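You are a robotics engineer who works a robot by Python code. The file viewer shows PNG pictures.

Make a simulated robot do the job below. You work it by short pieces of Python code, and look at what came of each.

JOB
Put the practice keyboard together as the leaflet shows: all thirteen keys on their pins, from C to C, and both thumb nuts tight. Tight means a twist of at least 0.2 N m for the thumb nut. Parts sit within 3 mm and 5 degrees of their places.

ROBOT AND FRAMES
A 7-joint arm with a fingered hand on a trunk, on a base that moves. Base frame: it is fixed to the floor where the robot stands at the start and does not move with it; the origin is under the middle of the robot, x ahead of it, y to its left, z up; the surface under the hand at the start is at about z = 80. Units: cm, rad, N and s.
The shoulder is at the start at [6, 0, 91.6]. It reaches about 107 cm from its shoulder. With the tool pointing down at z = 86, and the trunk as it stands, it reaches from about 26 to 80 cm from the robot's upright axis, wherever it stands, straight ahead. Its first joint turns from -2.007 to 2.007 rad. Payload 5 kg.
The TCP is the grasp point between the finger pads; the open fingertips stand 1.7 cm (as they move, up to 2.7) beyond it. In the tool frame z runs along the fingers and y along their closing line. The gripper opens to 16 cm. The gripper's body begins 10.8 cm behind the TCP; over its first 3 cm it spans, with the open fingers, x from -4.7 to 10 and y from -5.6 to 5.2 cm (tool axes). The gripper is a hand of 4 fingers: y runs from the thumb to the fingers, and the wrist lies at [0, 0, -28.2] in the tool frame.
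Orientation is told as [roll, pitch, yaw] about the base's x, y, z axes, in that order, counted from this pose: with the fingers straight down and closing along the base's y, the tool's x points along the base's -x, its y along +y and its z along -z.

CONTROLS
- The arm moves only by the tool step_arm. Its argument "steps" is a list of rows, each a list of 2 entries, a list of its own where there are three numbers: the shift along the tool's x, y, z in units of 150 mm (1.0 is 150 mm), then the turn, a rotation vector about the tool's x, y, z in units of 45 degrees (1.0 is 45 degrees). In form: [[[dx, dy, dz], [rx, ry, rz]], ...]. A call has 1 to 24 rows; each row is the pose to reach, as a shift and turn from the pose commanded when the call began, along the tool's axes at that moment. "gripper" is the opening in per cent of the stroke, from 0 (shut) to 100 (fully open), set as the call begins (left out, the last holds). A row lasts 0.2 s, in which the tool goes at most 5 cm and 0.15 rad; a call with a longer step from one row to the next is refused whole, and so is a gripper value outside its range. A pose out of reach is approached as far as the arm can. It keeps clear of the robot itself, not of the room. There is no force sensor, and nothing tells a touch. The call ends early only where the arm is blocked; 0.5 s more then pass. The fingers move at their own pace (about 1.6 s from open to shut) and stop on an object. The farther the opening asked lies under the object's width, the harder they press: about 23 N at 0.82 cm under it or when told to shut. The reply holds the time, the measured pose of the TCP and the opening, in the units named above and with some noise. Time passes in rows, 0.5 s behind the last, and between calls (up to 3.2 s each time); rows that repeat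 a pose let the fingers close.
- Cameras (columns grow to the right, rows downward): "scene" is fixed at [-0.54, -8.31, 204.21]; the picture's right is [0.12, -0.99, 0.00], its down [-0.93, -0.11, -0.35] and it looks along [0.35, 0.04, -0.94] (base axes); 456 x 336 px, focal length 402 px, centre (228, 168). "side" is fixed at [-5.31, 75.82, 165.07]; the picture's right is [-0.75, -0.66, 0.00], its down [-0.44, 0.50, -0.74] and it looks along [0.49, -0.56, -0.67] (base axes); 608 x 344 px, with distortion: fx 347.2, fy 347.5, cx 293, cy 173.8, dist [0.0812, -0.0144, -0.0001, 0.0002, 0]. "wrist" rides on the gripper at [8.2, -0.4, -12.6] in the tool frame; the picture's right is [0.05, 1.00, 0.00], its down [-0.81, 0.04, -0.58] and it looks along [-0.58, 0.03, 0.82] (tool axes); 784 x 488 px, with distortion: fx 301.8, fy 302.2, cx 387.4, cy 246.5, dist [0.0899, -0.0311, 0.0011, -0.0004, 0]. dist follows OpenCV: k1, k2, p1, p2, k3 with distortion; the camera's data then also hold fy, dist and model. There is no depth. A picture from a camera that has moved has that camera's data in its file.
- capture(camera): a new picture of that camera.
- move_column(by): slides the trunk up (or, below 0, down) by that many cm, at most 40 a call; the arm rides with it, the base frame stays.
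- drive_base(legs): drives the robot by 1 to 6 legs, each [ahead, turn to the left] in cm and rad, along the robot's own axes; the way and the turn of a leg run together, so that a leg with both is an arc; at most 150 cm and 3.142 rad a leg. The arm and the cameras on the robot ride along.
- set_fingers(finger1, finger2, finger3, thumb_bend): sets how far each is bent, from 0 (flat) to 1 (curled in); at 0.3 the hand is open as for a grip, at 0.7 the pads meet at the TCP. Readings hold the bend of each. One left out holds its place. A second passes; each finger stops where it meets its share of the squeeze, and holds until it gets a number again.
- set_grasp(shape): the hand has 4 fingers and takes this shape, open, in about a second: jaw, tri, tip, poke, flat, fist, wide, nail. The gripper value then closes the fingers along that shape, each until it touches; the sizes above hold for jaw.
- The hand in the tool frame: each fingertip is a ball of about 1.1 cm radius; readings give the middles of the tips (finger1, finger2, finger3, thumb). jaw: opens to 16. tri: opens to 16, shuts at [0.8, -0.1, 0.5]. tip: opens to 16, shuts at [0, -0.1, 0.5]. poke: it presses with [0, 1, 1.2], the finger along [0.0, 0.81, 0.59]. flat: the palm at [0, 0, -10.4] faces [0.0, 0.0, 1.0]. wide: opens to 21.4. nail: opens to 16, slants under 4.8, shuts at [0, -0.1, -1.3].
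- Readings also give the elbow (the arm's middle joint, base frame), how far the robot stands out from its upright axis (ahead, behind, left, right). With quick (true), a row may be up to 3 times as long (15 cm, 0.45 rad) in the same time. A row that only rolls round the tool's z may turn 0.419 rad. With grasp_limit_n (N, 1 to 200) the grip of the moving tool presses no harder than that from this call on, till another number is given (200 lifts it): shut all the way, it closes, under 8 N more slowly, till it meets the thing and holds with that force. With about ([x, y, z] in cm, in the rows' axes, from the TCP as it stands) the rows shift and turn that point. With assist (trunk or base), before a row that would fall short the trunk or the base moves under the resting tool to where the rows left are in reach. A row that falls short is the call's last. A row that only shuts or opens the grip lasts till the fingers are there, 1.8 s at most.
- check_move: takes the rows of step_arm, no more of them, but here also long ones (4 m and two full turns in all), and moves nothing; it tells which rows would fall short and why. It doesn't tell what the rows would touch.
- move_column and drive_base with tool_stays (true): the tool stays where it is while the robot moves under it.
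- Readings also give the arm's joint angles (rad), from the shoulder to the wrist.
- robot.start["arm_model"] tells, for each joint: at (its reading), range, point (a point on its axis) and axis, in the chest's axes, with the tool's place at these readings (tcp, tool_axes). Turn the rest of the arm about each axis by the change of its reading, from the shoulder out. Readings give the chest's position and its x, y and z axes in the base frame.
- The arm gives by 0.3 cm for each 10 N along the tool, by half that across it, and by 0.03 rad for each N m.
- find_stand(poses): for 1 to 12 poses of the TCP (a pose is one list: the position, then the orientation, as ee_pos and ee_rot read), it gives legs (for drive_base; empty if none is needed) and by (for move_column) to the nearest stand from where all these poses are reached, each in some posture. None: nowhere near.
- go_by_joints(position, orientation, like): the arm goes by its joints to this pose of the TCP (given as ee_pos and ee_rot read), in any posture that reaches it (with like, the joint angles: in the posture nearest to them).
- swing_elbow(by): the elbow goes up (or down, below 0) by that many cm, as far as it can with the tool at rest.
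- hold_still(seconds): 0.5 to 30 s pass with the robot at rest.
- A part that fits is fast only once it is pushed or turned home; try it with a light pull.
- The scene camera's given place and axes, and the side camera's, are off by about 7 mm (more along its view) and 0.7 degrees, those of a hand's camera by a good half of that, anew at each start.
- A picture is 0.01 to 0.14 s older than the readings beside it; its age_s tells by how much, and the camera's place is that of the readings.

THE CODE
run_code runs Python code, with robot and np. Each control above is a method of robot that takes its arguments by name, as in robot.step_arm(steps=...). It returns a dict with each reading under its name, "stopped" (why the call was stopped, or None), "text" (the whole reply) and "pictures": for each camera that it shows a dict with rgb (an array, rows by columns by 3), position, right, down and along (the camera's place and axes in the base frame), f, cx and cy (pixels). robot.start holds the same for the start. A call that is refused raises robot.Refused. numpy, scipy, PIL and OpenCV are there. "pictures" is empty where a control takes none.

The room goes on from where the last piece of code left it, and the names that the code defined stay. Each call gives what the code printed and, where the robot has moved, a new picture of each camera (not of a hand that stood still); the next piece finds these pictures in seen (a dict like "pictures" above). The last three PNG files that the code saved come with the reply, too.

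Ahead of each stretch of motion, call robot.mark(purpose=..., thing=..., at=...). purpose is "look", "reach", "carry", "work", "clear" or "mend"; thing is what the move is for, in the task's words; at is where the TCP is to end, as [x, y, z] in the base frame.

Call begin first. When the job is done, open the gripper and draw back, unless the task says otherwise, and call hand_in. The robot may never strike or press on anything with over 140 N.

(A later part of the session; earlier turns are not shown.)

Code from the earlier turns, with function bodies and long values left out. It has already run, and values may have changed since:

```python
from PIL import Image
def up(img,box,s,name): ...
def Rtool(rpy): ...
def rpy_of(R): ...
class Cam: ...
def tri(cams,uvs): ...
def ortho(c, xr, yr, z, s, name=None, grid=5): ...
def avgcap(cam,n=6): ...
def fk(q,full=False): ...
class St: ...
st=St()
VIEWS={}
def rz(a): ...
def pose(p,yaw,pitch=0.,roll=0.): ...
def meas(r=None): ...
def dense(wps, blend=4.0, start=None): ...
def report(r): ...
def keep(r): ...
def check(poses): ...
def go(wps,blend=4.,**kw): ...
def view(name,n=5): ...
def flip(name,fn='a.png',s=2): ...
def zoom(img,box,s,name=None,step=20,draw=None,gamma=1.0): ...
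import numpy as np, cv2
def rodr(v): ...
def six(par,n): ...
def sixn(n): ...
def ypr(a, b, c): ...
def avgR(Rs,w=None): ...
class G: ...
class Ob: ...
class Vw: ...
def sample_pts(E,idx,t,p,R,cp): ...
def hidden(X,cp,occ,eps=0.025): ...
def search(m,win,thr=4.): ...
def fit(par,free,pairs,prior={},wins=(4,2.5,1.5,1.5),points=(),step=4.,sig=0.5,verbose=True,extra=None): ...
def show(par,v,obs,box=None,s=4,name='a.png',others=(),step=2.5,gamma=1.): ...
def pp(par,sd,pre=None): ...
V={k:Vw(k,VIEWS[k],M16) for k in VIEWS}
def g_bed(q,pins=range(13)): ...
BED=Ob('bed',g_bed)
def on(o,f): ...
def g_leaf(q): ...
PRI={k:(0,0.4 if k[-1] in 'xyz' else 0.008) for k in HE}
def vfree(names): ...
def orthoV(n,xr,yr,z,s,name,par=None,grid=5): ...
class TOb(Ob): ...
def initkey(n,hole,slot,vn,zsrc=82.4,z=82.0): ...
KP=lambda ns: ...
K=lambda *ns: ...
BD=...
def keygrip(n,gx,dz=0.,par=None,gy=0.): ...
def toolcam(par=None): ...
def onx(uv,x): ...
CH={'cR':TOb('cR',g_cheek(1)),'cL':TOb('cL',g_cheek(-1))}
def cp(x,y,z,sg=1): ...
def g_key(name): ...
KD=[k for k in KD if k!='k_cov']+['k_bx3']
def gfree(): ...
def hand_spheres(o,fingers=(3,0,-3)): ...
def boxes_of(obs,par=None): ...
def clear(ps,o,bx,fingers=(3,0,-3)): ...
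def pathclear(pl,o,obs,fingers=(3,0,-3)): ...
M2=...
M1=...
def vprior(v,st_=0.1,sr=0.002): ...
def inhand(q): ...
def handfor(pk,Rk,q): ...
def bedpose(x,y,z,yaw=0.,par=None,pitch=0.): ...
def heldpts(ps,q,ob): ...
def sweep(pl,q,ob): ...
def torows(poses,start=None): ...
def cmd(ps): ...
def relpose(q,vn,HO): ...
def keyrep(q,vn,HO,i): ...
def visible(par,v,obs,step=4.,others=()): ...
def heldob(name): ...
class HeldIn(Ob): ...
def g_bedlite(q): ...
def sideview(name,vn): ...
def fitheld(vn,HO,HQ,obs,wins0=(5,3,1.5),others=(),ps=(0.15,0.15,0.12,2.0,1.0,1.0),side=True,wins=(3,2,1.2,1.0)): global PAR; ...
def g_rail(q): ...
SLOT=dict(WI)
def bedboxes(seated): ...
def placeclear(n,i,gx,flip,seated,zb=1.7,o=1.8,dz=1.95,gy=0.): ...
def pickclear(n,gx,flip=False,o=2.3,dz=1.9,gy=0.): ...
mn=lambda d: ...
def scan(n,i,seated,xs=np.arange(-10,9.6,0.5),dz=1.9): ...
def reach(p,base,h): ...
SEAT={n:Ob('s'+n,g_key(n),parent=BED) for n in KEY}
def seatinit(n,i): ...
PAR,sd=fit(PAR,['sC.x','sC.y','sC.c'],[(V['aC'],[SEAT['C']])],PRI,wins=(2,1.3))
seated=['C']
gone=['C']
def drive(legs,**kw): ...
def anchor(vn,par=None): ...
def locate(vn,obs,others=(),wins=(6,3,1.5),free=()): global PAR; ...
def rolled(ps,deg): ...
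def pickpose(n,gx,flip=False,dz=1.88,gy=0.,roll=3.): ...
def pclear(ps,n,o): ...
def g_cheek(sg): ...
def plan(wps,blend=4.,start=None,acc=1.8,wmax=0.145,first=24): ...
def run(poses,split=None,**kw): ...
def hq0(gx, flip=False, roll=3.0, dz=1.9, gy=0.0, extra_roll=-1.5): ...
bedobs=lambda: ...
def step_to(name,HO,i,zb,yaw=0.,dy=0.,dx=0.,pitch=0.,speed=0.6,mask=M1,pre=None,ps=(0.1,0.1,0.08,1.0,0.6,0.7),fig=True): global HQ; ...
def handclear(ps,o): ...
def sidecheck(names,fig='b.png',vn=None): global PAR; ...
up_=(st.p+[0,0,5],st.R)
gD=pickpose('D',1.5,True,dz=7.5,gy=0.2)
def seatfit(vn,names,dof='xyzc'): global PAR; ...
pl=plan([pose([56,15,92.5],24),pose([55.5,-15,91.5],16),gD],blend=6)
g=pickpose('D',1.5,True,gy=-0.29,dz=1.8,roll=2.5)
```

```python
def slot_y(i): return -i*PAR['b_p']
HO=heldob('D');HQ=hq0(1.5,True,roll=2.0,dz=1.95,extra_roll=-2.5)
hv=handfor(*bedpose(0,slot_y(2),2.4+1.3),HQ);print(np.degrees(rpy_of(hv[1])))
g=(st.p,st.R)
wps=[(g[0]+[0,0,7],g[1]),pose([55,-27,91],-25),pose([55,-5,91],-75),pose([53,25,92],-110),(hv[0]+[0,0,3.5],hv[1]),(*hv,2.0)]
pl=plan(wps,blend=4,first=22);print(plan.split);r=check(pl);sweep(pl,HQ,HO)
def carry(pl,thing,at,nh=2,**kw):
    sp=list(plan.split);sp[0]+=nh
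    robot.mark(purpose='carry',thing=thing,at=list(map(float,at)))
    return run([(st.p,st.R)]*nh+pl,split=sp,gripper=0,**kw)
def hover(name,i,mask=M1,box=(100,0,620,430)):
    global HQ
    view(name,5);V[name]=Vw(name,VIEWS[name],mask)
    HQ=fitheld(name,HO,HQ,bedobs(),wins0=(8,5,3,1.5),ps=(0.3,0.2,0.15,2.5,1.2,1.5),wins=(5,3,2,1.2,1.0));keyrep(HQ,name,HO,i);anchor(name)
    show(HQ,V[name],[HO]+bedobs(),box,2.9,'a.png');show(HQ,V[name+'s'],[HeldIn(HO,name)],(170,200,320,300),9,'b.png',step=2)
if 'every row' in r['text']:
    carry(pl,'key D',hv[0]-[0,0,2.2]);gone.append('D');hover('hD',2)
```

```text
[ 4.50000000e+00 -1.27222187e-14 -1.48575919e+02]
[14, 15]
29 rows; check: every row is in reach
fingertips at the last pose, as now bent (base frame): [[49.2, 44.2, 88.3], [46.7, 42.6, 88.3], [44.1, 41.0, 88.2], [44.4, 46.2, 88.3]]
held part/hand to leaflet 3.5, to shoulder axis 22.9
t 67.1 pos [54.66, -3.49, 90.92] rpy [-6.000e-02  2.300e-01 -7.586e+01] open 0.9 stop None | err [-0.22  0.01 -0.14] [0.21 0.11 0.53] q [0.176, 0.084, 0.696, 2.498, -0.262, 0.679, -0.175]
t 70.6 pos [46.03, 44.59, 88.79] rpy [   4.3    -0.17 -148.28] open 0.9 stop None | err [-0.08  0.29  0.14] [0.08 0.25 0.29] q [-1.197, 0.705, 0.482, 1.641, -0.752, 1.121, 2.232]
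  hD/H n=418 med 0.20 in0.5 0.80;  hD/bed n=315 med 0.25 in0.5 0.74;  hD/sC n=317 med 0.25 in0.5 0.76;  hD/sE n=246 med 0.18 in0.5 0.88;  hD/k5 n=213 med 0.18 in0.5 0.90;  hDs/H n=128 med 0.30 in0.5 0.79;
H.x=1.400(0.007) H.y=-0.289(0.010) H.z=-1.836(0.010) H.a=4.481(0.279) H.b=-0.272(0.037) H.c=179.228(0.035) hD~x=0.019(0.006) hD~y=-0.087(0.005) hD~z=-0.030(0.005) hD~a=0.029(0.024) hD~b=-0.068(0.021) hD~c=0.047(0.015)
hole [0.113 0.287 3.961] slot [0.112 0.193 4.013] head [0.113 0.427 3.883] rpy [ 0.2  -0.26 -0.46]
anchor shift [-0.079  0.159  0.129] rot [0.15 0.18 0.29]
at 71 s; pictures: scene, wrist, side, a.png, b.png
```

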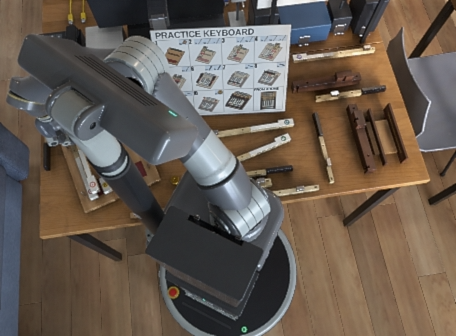

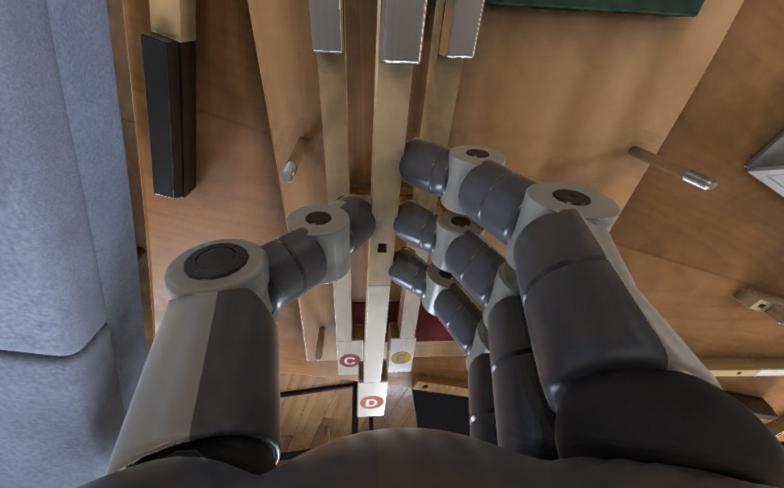

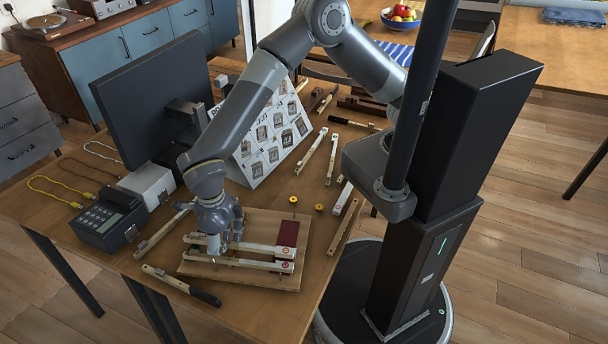

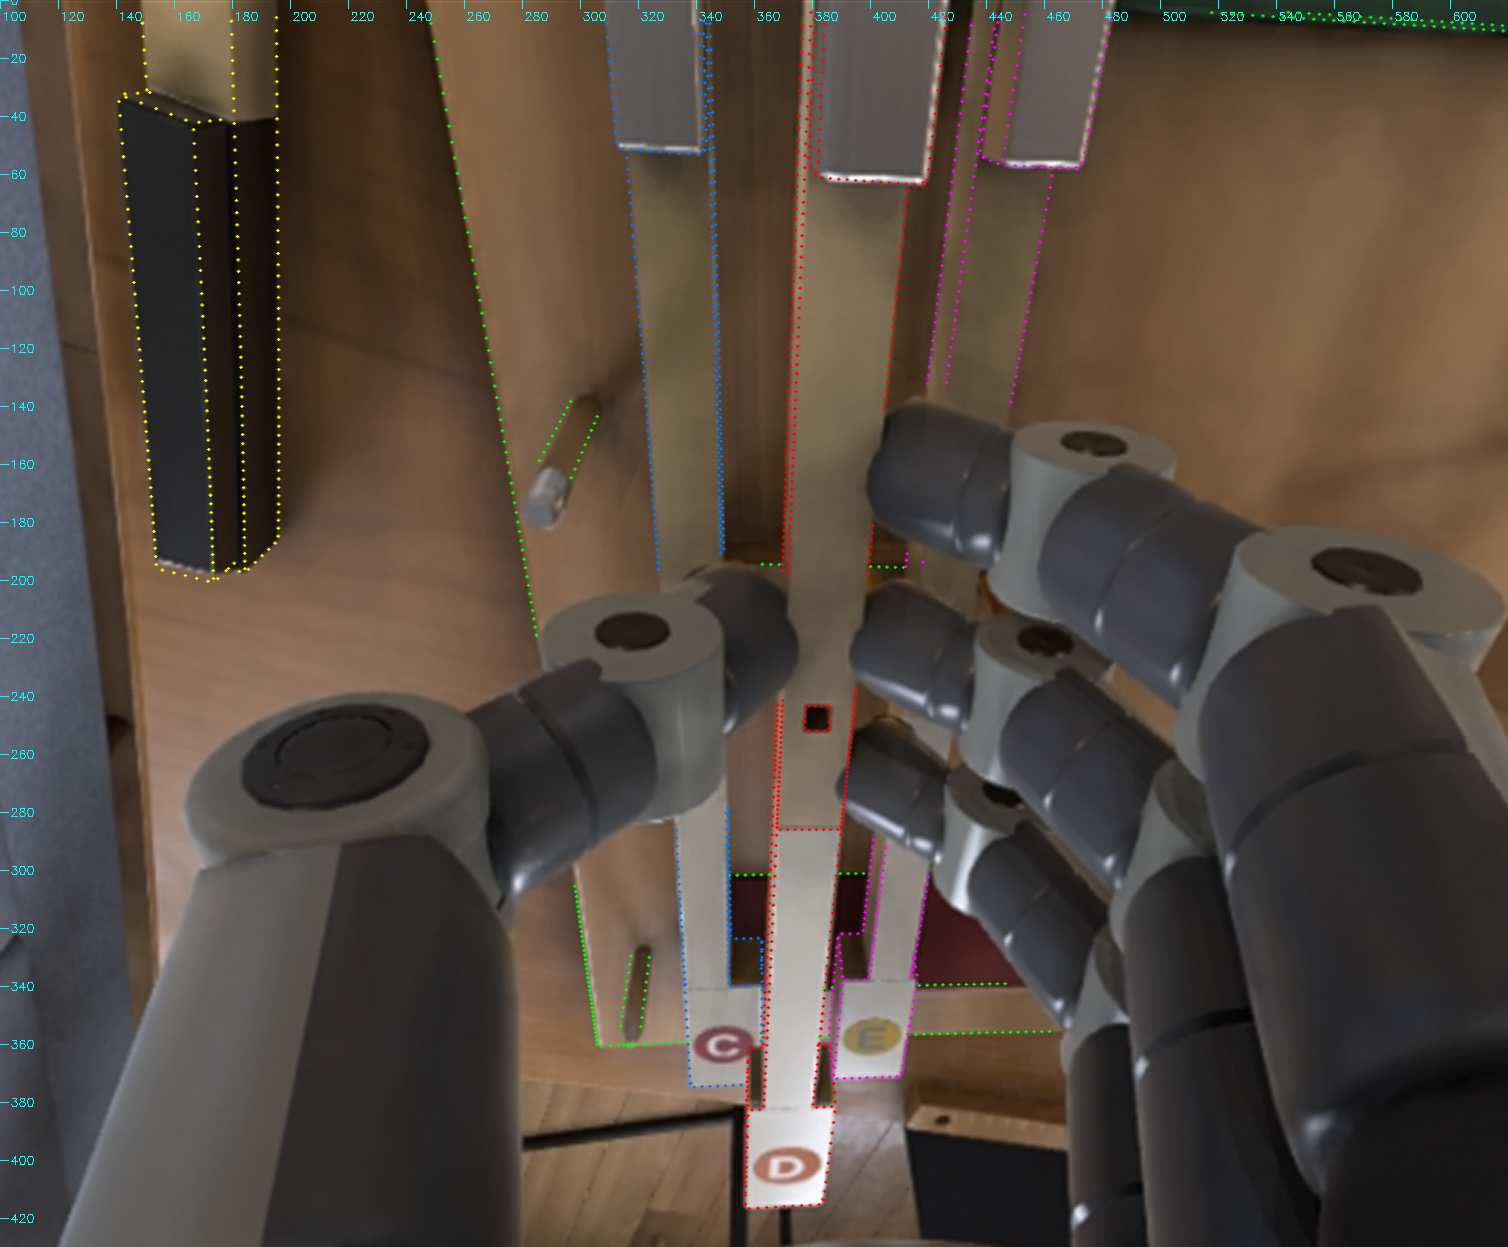

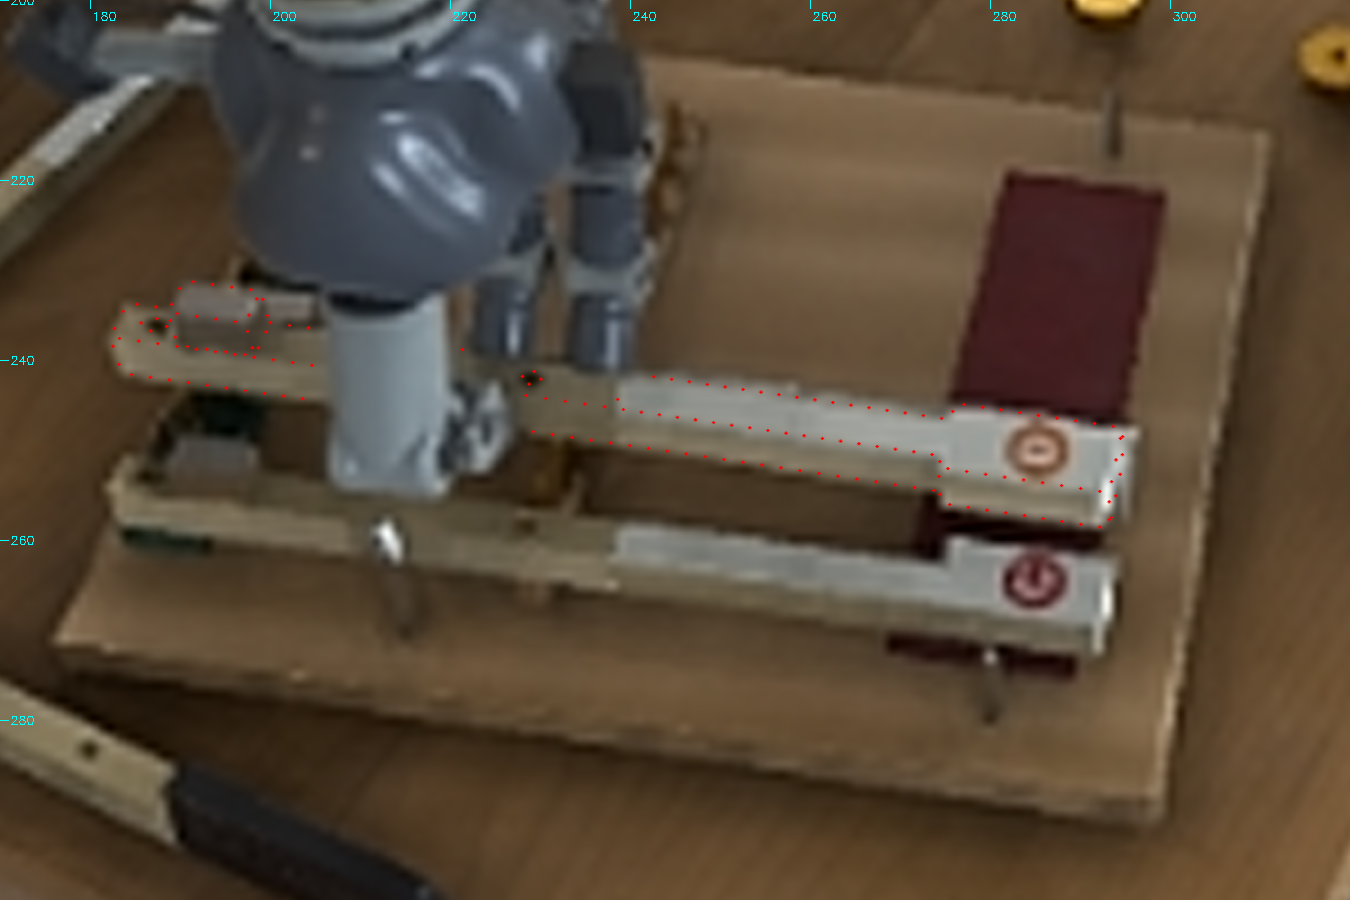

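```python
class Frozen(Ob):  # a held part as it was in one view, as an occluder
    def __init__(s,o,q,vn): s.name='Hf';s.gf=o.gf;s.pR=o.T(q,V[vn])
    def T(s,par,v=None): return s.pR
PAR['b_r']=0.17
occD=[Frozen(HO,HQ,'hD')]
BV=['K1','K2','L2','aC','aE','hD']
bp=[(V['K1'],K('A','k5')+[BED]),(V['K2'],K('A')+[BED]),(V['L2'],K('A')+[BED]),(V['aC'],K('A','k5')+[BED,SEAT['C']]),(V['aE'],K('A','k5')+[BED,SEAT['C'],SEAT['E']]),(V['hD'],K('k5')+[BED,SEAT['C'],SEAT['E']],occD)]
for k in KD+BD: PRI[k]=(PAR[k],0.15)
PRI['b_p']=(1.3708,0.0005)
fr=vfree(BV)+['bed.x','bed.y','bed.z','bed.c']+BD+['k_hw','k_xf','k_xh','k_holel','k_hole','k_slot','k_ww','k_xw']+KP(['A','k5','sC','sE'])
q,sd=fit(PAR,fr,bp,PRI,wins=(1.8,1.2,1.0),step=3.5);pp(q,sd,('b','k_','s','hD'))
for n in('C','E'):
    y=q['s%s.y'%n]-slot_y(SLOT[n]);print(n,'y %.3f head front %.3f head rear %.3f slot %.3f'%(y,y-17.5*q['s%s.c'%n],y-12.5*q['s%s.c'%n],y+11.7*q['s%s.c'%n]))
PAR=q
HQ=fitheld('hD',HO,HQ,bedobs(),wins0=(2,1.5),wins=(2,1.2,1.0));keyrep(HQ,'hD',HO,2);anchor('hD')
show(HQ,V['hD'],[HO]+bedobs(),(295,295,445,425),10,'a.png')
```

```text
K1/A n=209 med 0.17 in0.5 0.82;  K1/k5 n=132 med 0.17 in0.5 0.89;  K1/bed n=667 med 0.18 in0.5 0.82;  K2/A n=171 med 0.25 in0.5 0.77;  K2/bed n=758 med 0.19 in0.5 0.83;  L2/A n=78 med 0.20 in0.5 0.79;  L2/bed n=133 med 0.17 in0.5 0.72;  aC/A n=138 med 0.25 in0.5 0.88;  aC/k5 n=180 med 0.11 in0.5 0.93;  aC/bed n=430 med 0.25 in0.5 0.71;  aC/sC n=145 med 0.20 in0.5 0.89;  aE/A n=159 med 0.15 in0.5 0.92;  aE/k5 n=97 med 0.11 in0.5 0.97;  aE/bed n=372 med 0.20 in0.5 0.77;  aE/sC n=81 med 0.11 in0.5 0.99;  aE/sE n=96 med 0.10 in0.5 0.99;  hD/k5 n=152 med 0.18 in0.5 0.89;  hD/bed n=238 med 0.15 in0.5 0.87;  hD/sC n=229 med 0.25 in0.5 0.75;  hD/sE n=170 med 0.16 in0.5 0.85;
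hD~x=0.035(0.043) hD~y=-0.050(0.043) hD~z=-0.036(0.019) hD~a=0.034(0.050) hD~b=-0.061(0.036) hD~c=-0.035(0.051) bed.x=43.408(0.042) bed.y=45.912(0.043) bed.z=82.974(0.020) bed.c=31.427(0.049) b_h=1.336(0.018) b_x0=-19.731(0.027) b_x1=13.649(0.014) b_y0=-21.506(0.013) b_y1=4.071(0.011) b_rw=0.316(0.006) b_ry0=-18.101(0.018) b_ry1=0.681(0.013) b_fx0=10.384(0.012) b_fx1=12.874(0.015) b_fz=-0.104(0.026) b_mx0=-16.807(0.026) b_mx1=-11.007(0.020) b_p=1.371(0.000) b_ph=2.158(0.026) b_ph2=2.091(0.025) b_r=0.138(0.003) b_r2=0.178(0.003) b_d=11.633(0.010) b_sx=3.293(0.010) b_sy0=-19.601(0.016) b_sy1=2.186(0.018) b_sh=4.430(0.150) b_sr=0.292(0.006) b_gx=-14.509(0.109) b_gh=2.228(0.090) k_hw=2.298(0.016) k_xf=-17.500(0.024) k_xh=-12.510(0.022) k_holel=0.586(0.011) k_hole=0.467(0.012) k_slot=0.784(0.033) k_ww=1.205(0.019) k_xw=-2.736(0.009) sC.x=-0.065(0.008) sC.y=-0.013(0.010) sC.c=0.196(0.036) sE.x=0.054(0.008) sE.y=-5.489(0.008) sE.c=0.032(0.041)
C y -0.013 head front -0.073 head rear -0.056 slot 0.027
E y -0.006 head front -0.015 head rear -0.013 slot 0.001
  hD/H n=423 med 0.20 in0.5 0.77;  hD/bed n=330 med 0.14 in0.5 0.85;  hD/sC n=319 med 0.25 in0.5 0.76;  hD/sE n=241 med 0.16 in0.5 0.85;  hD/k5 n=215 med 0.18 in0.5 0.89;  hDs/H n=128 med 0.20 in0.5 0.84;
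H.x=1.415(0.007) H.y=-0.285(0.010) H.z=-1.858(0.010) H.a=4.383(0.278) H.b=-0.223(0.037) H.c=179.240(0.037) hD~x=0.034(0.006) hD~y=-0.051(0.005) hD~z=-0.036(0.005) hD~a=0.035(0.023) hD~b=-0.065(0.020) hD~c=-0.035(0.014)
hole [0.095 0.295 3.921] slot [0.095 0.186 3.963] head [0.096 0.46  3.858] rpy [ 0.1  -0.21 -0.54]
anchor shift [ 0.015  0.036 -0.006] rot [ 0.01  0.   -0.08]
at 71 s; pictures: a.png
```

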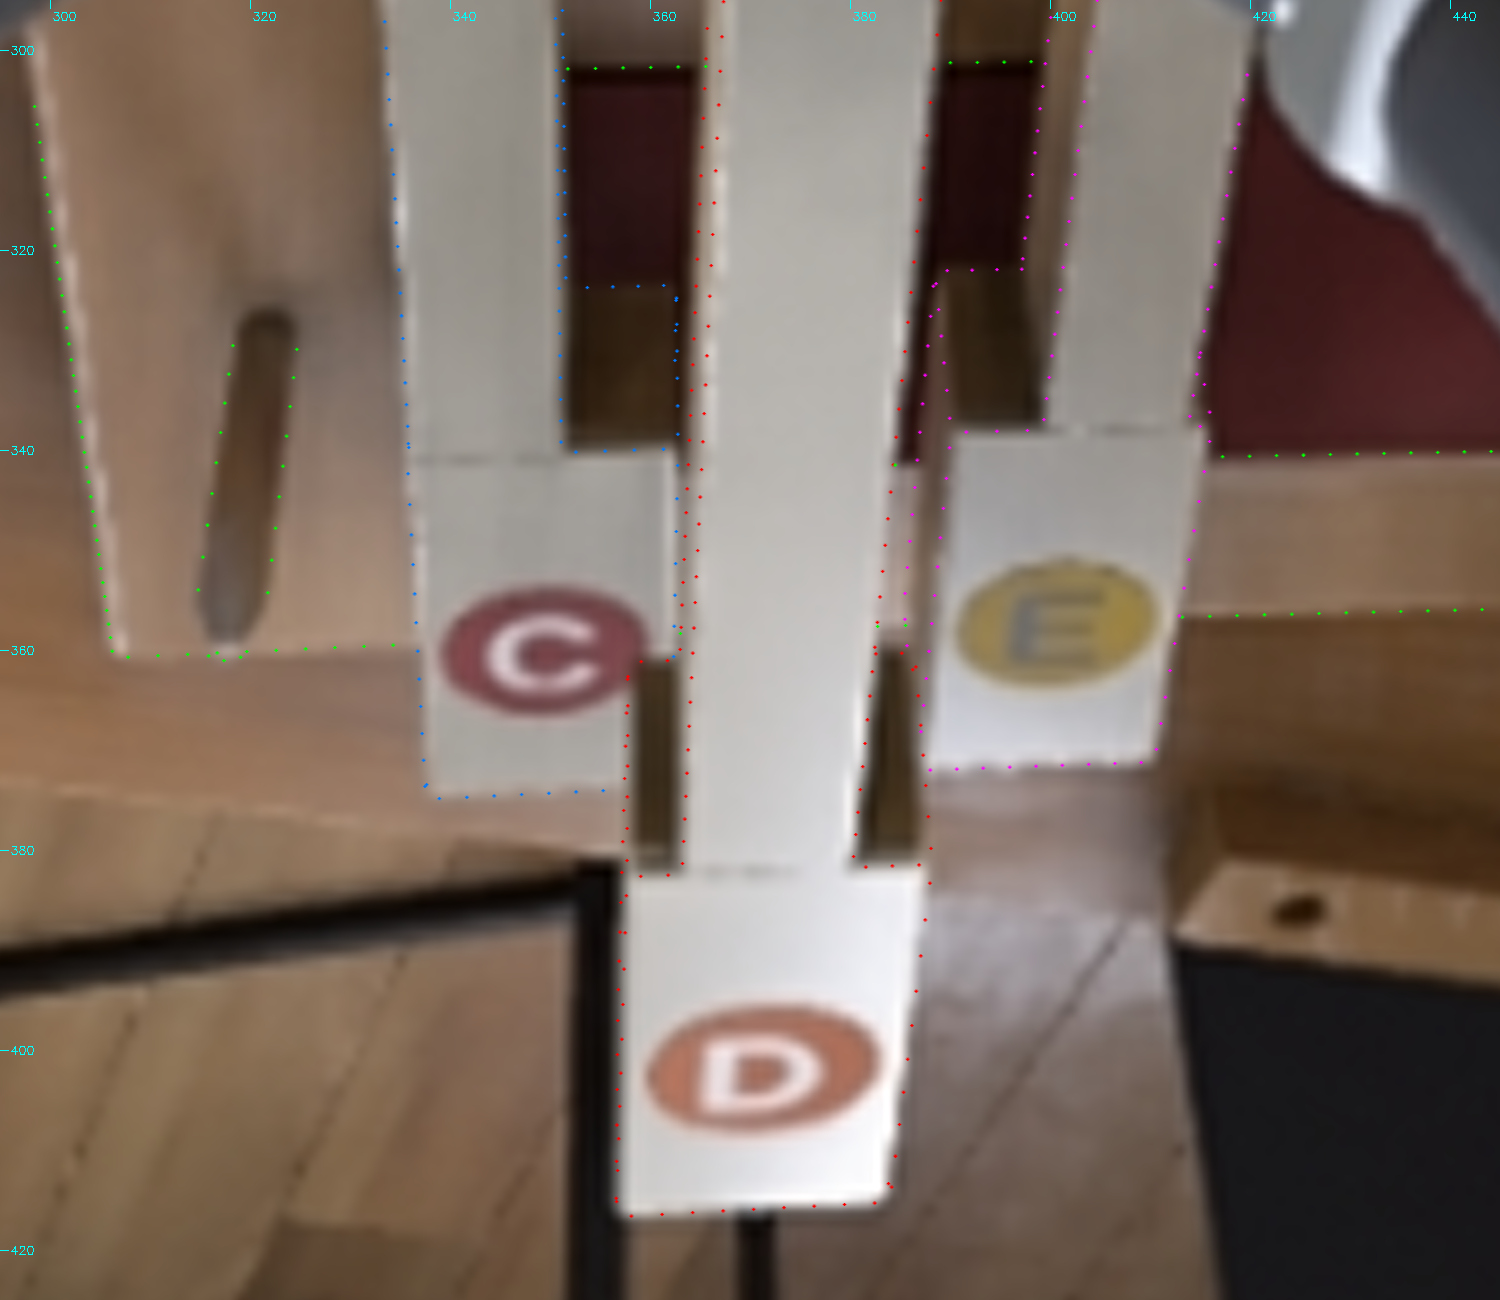

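```python
PAR['b_ph']=2.2;PAR['b_ph2']=2.15
def step_to(name,i,zb,yaw=0.,dy=0.,dx=0.,pitch=0.,speed=0.6,mask=M1,pre=None,ps=(0.1,0.1,0.08,1.0,0.6,0.7),box=None):
    global HQ
    tg=handfor(*bedpose(dx,slot_y(i)+dy,zb,yaw,pitch=pitch),HQ)
    w=[(*tg,speed)]
    if pre is not None: w=[(*handfor(*bedpose(dx,slot_y(i)+dy,pre,yaw,pitch=pitch),HQ),speed)]+w
    run(plan(w,blend=0.2))
    view(name,5);V[name]=Vw(name,VIEWS[name],mask)
    HQ=fitheld(name,HO,HQ,bedobs(),wins0=(4,2,1.5),ps=ps,wins=(2.5,1.5,1.2,1.0));keyrep(HQ,name,HO,i);anchor(name)
    a=show(HQ,V[name],[HO]+bedobs(),box or (270,0,500,430),2.8,None,step=4);b=show(HQ,V[name+'s'],[HeldIn(HO,name)],(175,205,305,290),7,None,step=3)
    c=zoom(V[name].img,(310,330,440,415),7,None)
    b=np.vstack([b,c]);Hh=max(a.shape[0],b.shape[0]);pad=lambda x:np.pad(x,((0,Hh-x.shape[0]),(0,0),(0,0)))
    Image.fromarray(np.hstack([pad(a),pad(b)])).save('a.png')
for zb in(1.7,1.5,1.3):print(zb,handclear(handfor(*bedpose(0,slot_y(2),zb),HQ),1.0),handclear(handfor(*bedpose(0,slot_y(2),zb),HQ),1.9))
step_to('hD2',2,2.6,yaw=0.1,dy=-0.01)
```

```text
1.7 {'pins': (0.15, 'T'), 'stud': (0.92, 'T'), 'C': (0.03, 'T'), 'E': (0.27, '1')} {'pins': (0.22, 'T'), 'stud': (0.81, 'T'), 'C': (-0.08, 'T'), 'E': (0.25, '1')}
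1.5 {'pins': (0.07, 'T'), 'stud': (0.81, 'T'), 'C': (-0.15, 'T'), 'E': (0.08, '1')} {'pins': (0.16, 'T'), 'stud': (0.7, 'T'), 'C': (-0.28, 'T'), 'E': (0.05, '1')}
1.3 {'pins': (0.03, 'T'), 'stud': (0.69, 'T'), 'C': (-0.33, 'T'), 'E': (-0.11, '2')} {'pins': (0.12, 'T'), 'stud': (0.61, 'T'), 'C': (-0.48, 'T'), 'E': (-0.15, '1')}
t 71.8 pos [46.08, 44.19, 87.31] rpy [   4.24   -0.17 -147.77] open 0.9 stop None | err [-0.04 -0.01 -0.13] [ 0.18 -0.02 -0.03] q [-1.197, 0.719, 0.475, 1.655, -0.752, 1.087, 2.241]
  hD2/H n=436 med 0.22 in0.5 0.73;  hD2/bed n=305 med 0.11 in0.5 0.94;  hD2/sC n=305 med 0.25 in0.5 0.75;  hD2/sE n=216 med 0.15 in0.5 0.88;  hD2/k5 n=218 med 0.21 in0.5 0.85;  hD2s/H n=125 med 0.20 in0.5 0.90;
H.x=1.388(0.007) H.y=-0.277(0.010) H.z=-1.861(0.010) H.a=4.229(0.275) H.b=-1.095(0.037) H.c=179.894(0.037) hD2~x=-0.009(0.005) hD2~y=-0.040(0.004) hD2~z=0.074(0.004) hD2~a=0.035(0.022) hD2~b=-0.082(0.019) hD2~c=-0.398(0.013)
hole [-0.062 -0.036  2.575] slot [-0.065  0.037  2.784] head [-0.059 -0.146  2.259] rpy [-0.01 -1.03  0.36]
anchor shift [-0.065 -0.08  -0.018] rot [ 0.24 -0.1  -0.46]
at 72 s; pictures: scene, wrist, side, a.png
```

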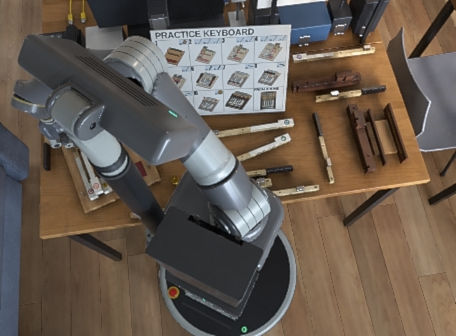

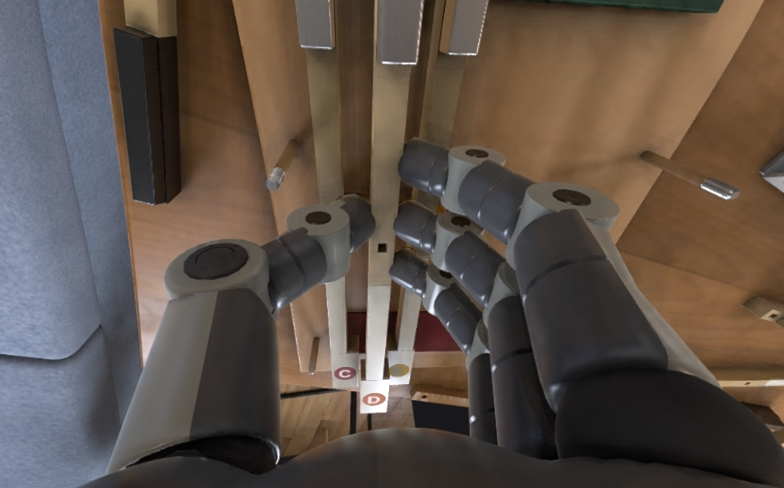

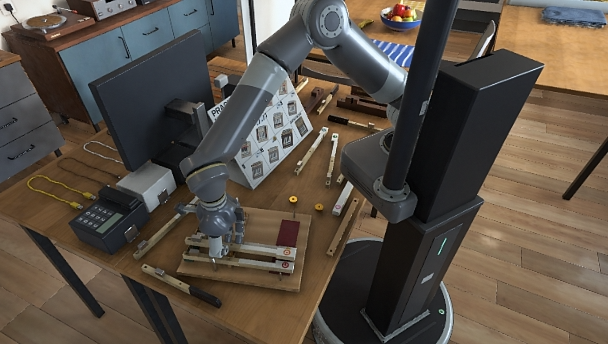

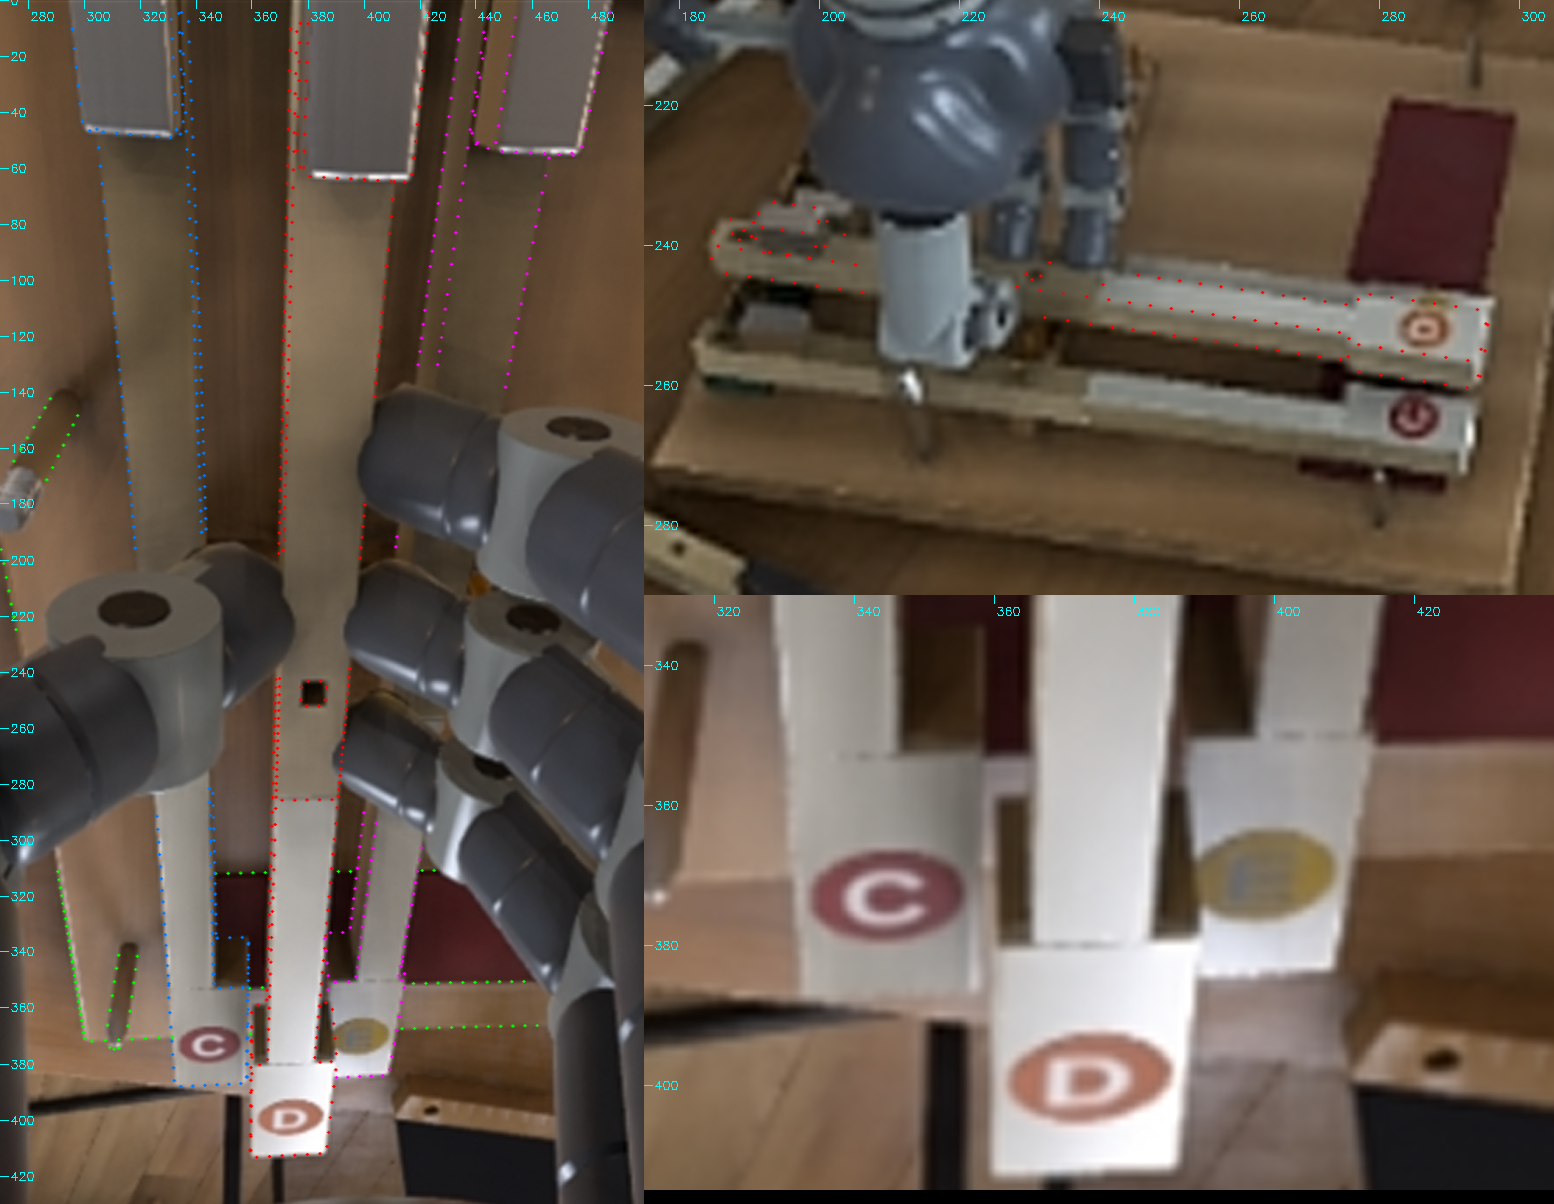

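```python
step_to('hD3',2,1.62,yaw=0.1,dy=-0.01,pre=2.45,speed=0.4)
```

```text
t 72.8 pos [46.12, 44.2, 86.37] rpy [   4.47   -0.86 -148.34] open 0.89 stop None | err [-0.01  0.01 -0.07] [-0.08 -0.33  0.11] q [-1.204, 0.745, 0.466, 1.639, -0.752, 1.089, 2.244]
  hD3/H n=439 med 0.21 in0.5 0.70;  hD3/bed n=306 med 0.12 in0.5 0.92;  hD3/sC n=324 med 0.26 in0.5 0.71;  hD3/sE n=259 med 0.25 in0.5 0.80;  hD3/k5 n=225 med 0.21 in0.5 0.80;  hD3s/H n=127 med 0.19 in0.5 0.93;
H.x=1.384(0.006) H.y=-0.272(0.010) H.z=-1.865(0.010) H.a=4.080(0.270) H.b=-1.145(0.036) H.c=179.899(0.038) hD3~x=-0.007(0.004) hD3~y=0.004(0.003) hD3~z=0.023(0.003) hD3~a=-0.011(0.018) hD3~b=-0.004(0.017) hD3~c=0.006(0.012)
hole [ 0.035 -0.021  1.586] slot [0.035 0.029 1.656] head [ 0.035 -0.095  1.482] rpy [-0.4  -0.34  0.24]
anchor shift [ 0.016  0.017 -0.022] rot [-0.06 -0.38  0.13]
at 73 s; pictures: scene, wrist, side, a.png
```

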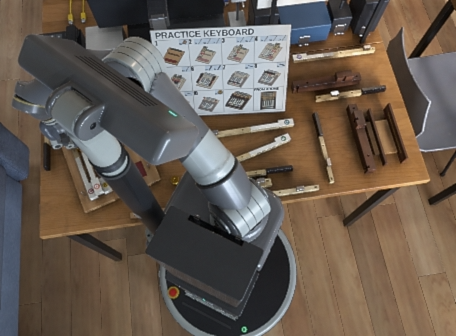

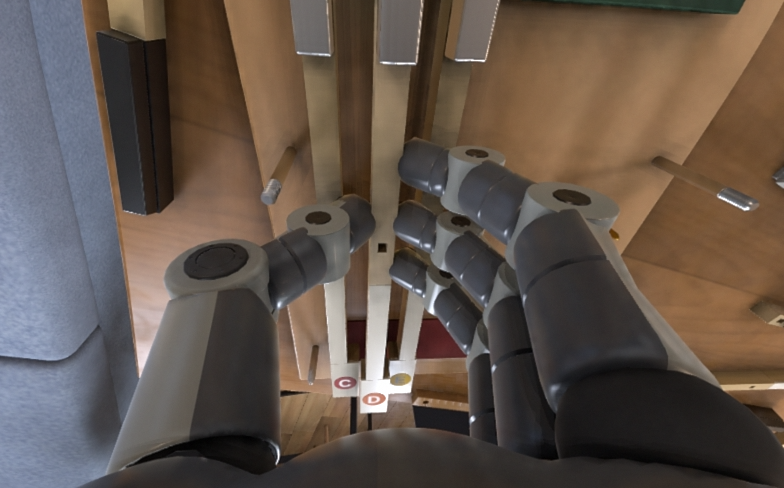

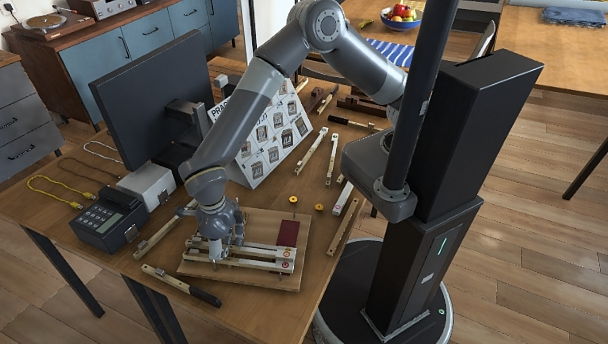

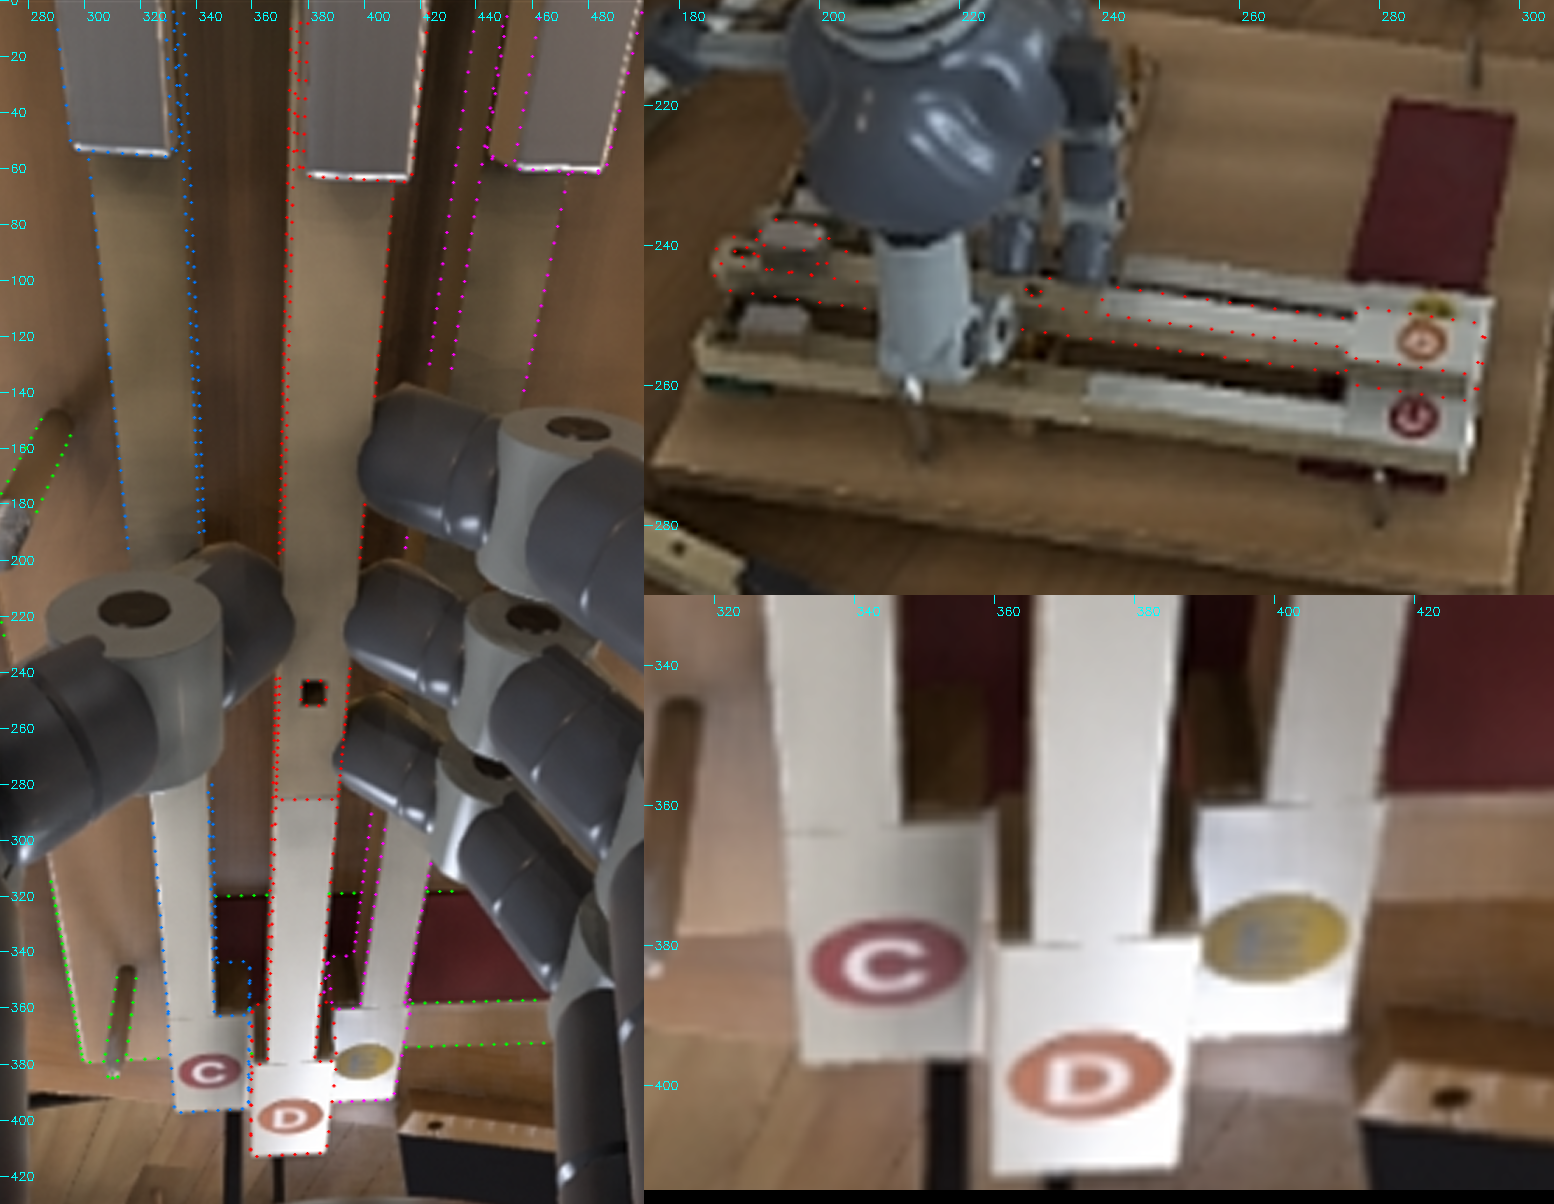

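```python
def release_and_go(n,wps,nxt,at,grip=13,rise=4.5,blend=5):
    up_=(st.p+[0,0,rise],st.R)
    pl=plan([up_]+wps,blend=blend,first=23);sp=list(plan.split);sp[0]+=1
    r=check(pl)
    if 'every row' not in r['text']: return None
    hold=[(st.p+[0,0,0.03],st.R)]
    robot.mark(purpose='clear',thing=n,at=list(map(float,up_[0])))
    r=run(hold,gripper=grip)
    robot.mark(purpose='reach',thing=nxt,at=list(map(float,at)))
    return run(pl,split=list(plan.split))
for gx in(1.5,-1.5):
    g=pickpose('F',gx,True,roll=3);print(gx,pclear(g,'F',2.05))
    check(plan([(st.p+[0,0,5],st.R),pose([52,18,92],-95),(g[0]+[0,0,6],g[1]),g],blend=4,first=50))
```

```text
1.5 {'k2': (0.65, 'T')}
17 rows; check: would fall short: row 12, 13, 14, 15, 16, 17 (row 12: joint 4 at its end (1 is at the shoulder); short by 1.2 cm and 0.017 rad; the last pose is in reach with the trunk moved by 20.0 cm; with assist the robot looks for a place from which the rows are in reach)
fingertips at the last pose, as now bent (base frame): [[47.3, -3.6, 81.5], [48.8, -6.2, 81.5], [50.3, -8.8, 81.5], [46.2, -7.7, 81.7]]
-1.5 {}
17 rows; check: would fall short: row 12, 13, 14, 15, 16, 17 (row 12: joint 4 at its end (1 is at the shoulder); short by 1.2 cm and 0.017 rad; the last pose is in reach with the trunk moved by -20.0 cm; with assist the robot looks for a place from which the rows are in reach)
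fingertips at the last pose, as now bent (base frame): [[48.8, -6.2, 81.5], [50.3, -8.8, 81.5], [51.8, -11.4, 81.5], [47.7, -10.3, 81.7]]
at 73 s; pictures: scene, wrist, side
```

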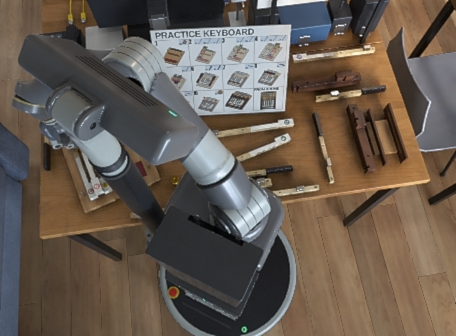

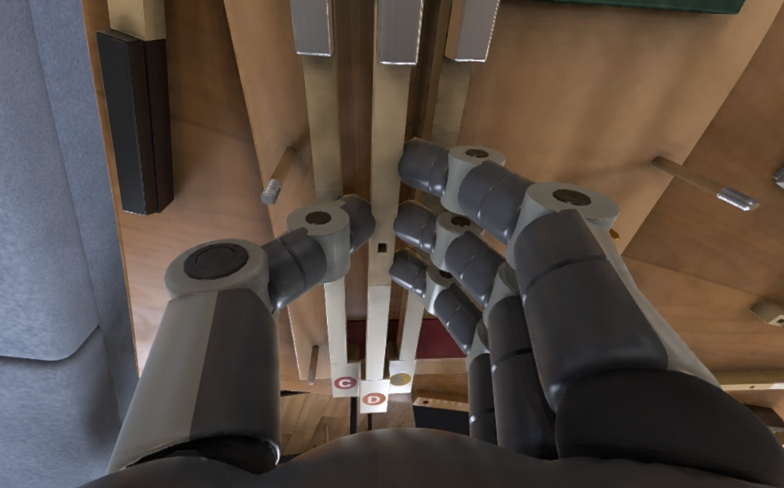

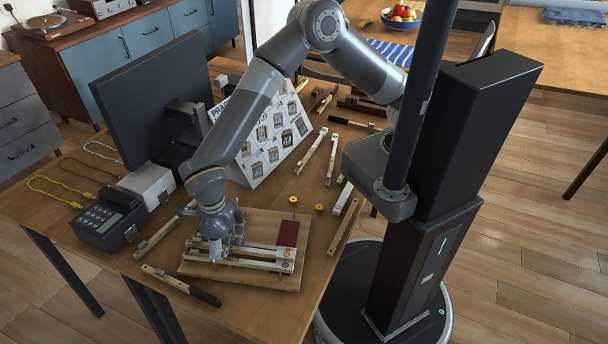

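```python
gF=pickpose('F',1.5,True,dz=9,roll=4)
hd=st.last['robot x, y, heading'][2];back=12*np.array([np.cos(hd),np.sin(hd),0])
r=release_and_go('key D',[pose([56,18,92],-95),(gF[0]+back,gF[1])],'key F',pickpose('F',1.5,True)[0])
seated.append('D');seatinit('D',2);PAR['sD.c']=np.radians(0.15)
sidecheck(['C','D','E'])
```

```text
16 rows; check: every row is in reach
fingertips at the last pose, as now bent (base frame): [[58.7, -7.5, 88.6], [60.2, -10.1, 88.6], [61.6, -12.7, 88.6], [57.6, -11.6, 88.7]]
t 74.1 pos [46.06, 44.18, 86.41] rpy [   4.58   -0.74 -148.34] open 2.08 stop None | err [-0.08 -0.03 -0.04] [-0.06 -0.11 -0.02] q [-1.204, 0.744, 0.466, 1.641, -0.752, 1.089, 2.244]
t 77.8 pos [58.86, -10.64, 89.03] rpy [ 3.500e+00  6.000e-02 -6.056e+01] open 2.13 stop None | err [-0.1   0.11  0.05] [-0.2   0.47  0.2 ] q [0.527, 0.241, 0.827, 2.438, -0.443, 0.586, -0.473]
C height at head -0.25, balance -0.09, rear 0.03
D height at head 0.08, balance 0.04, rear 0.02
E height at head -0.03, balance -0.02, rear -0.00
at 78 s; pictures: scene, wrist, side, b.png
```

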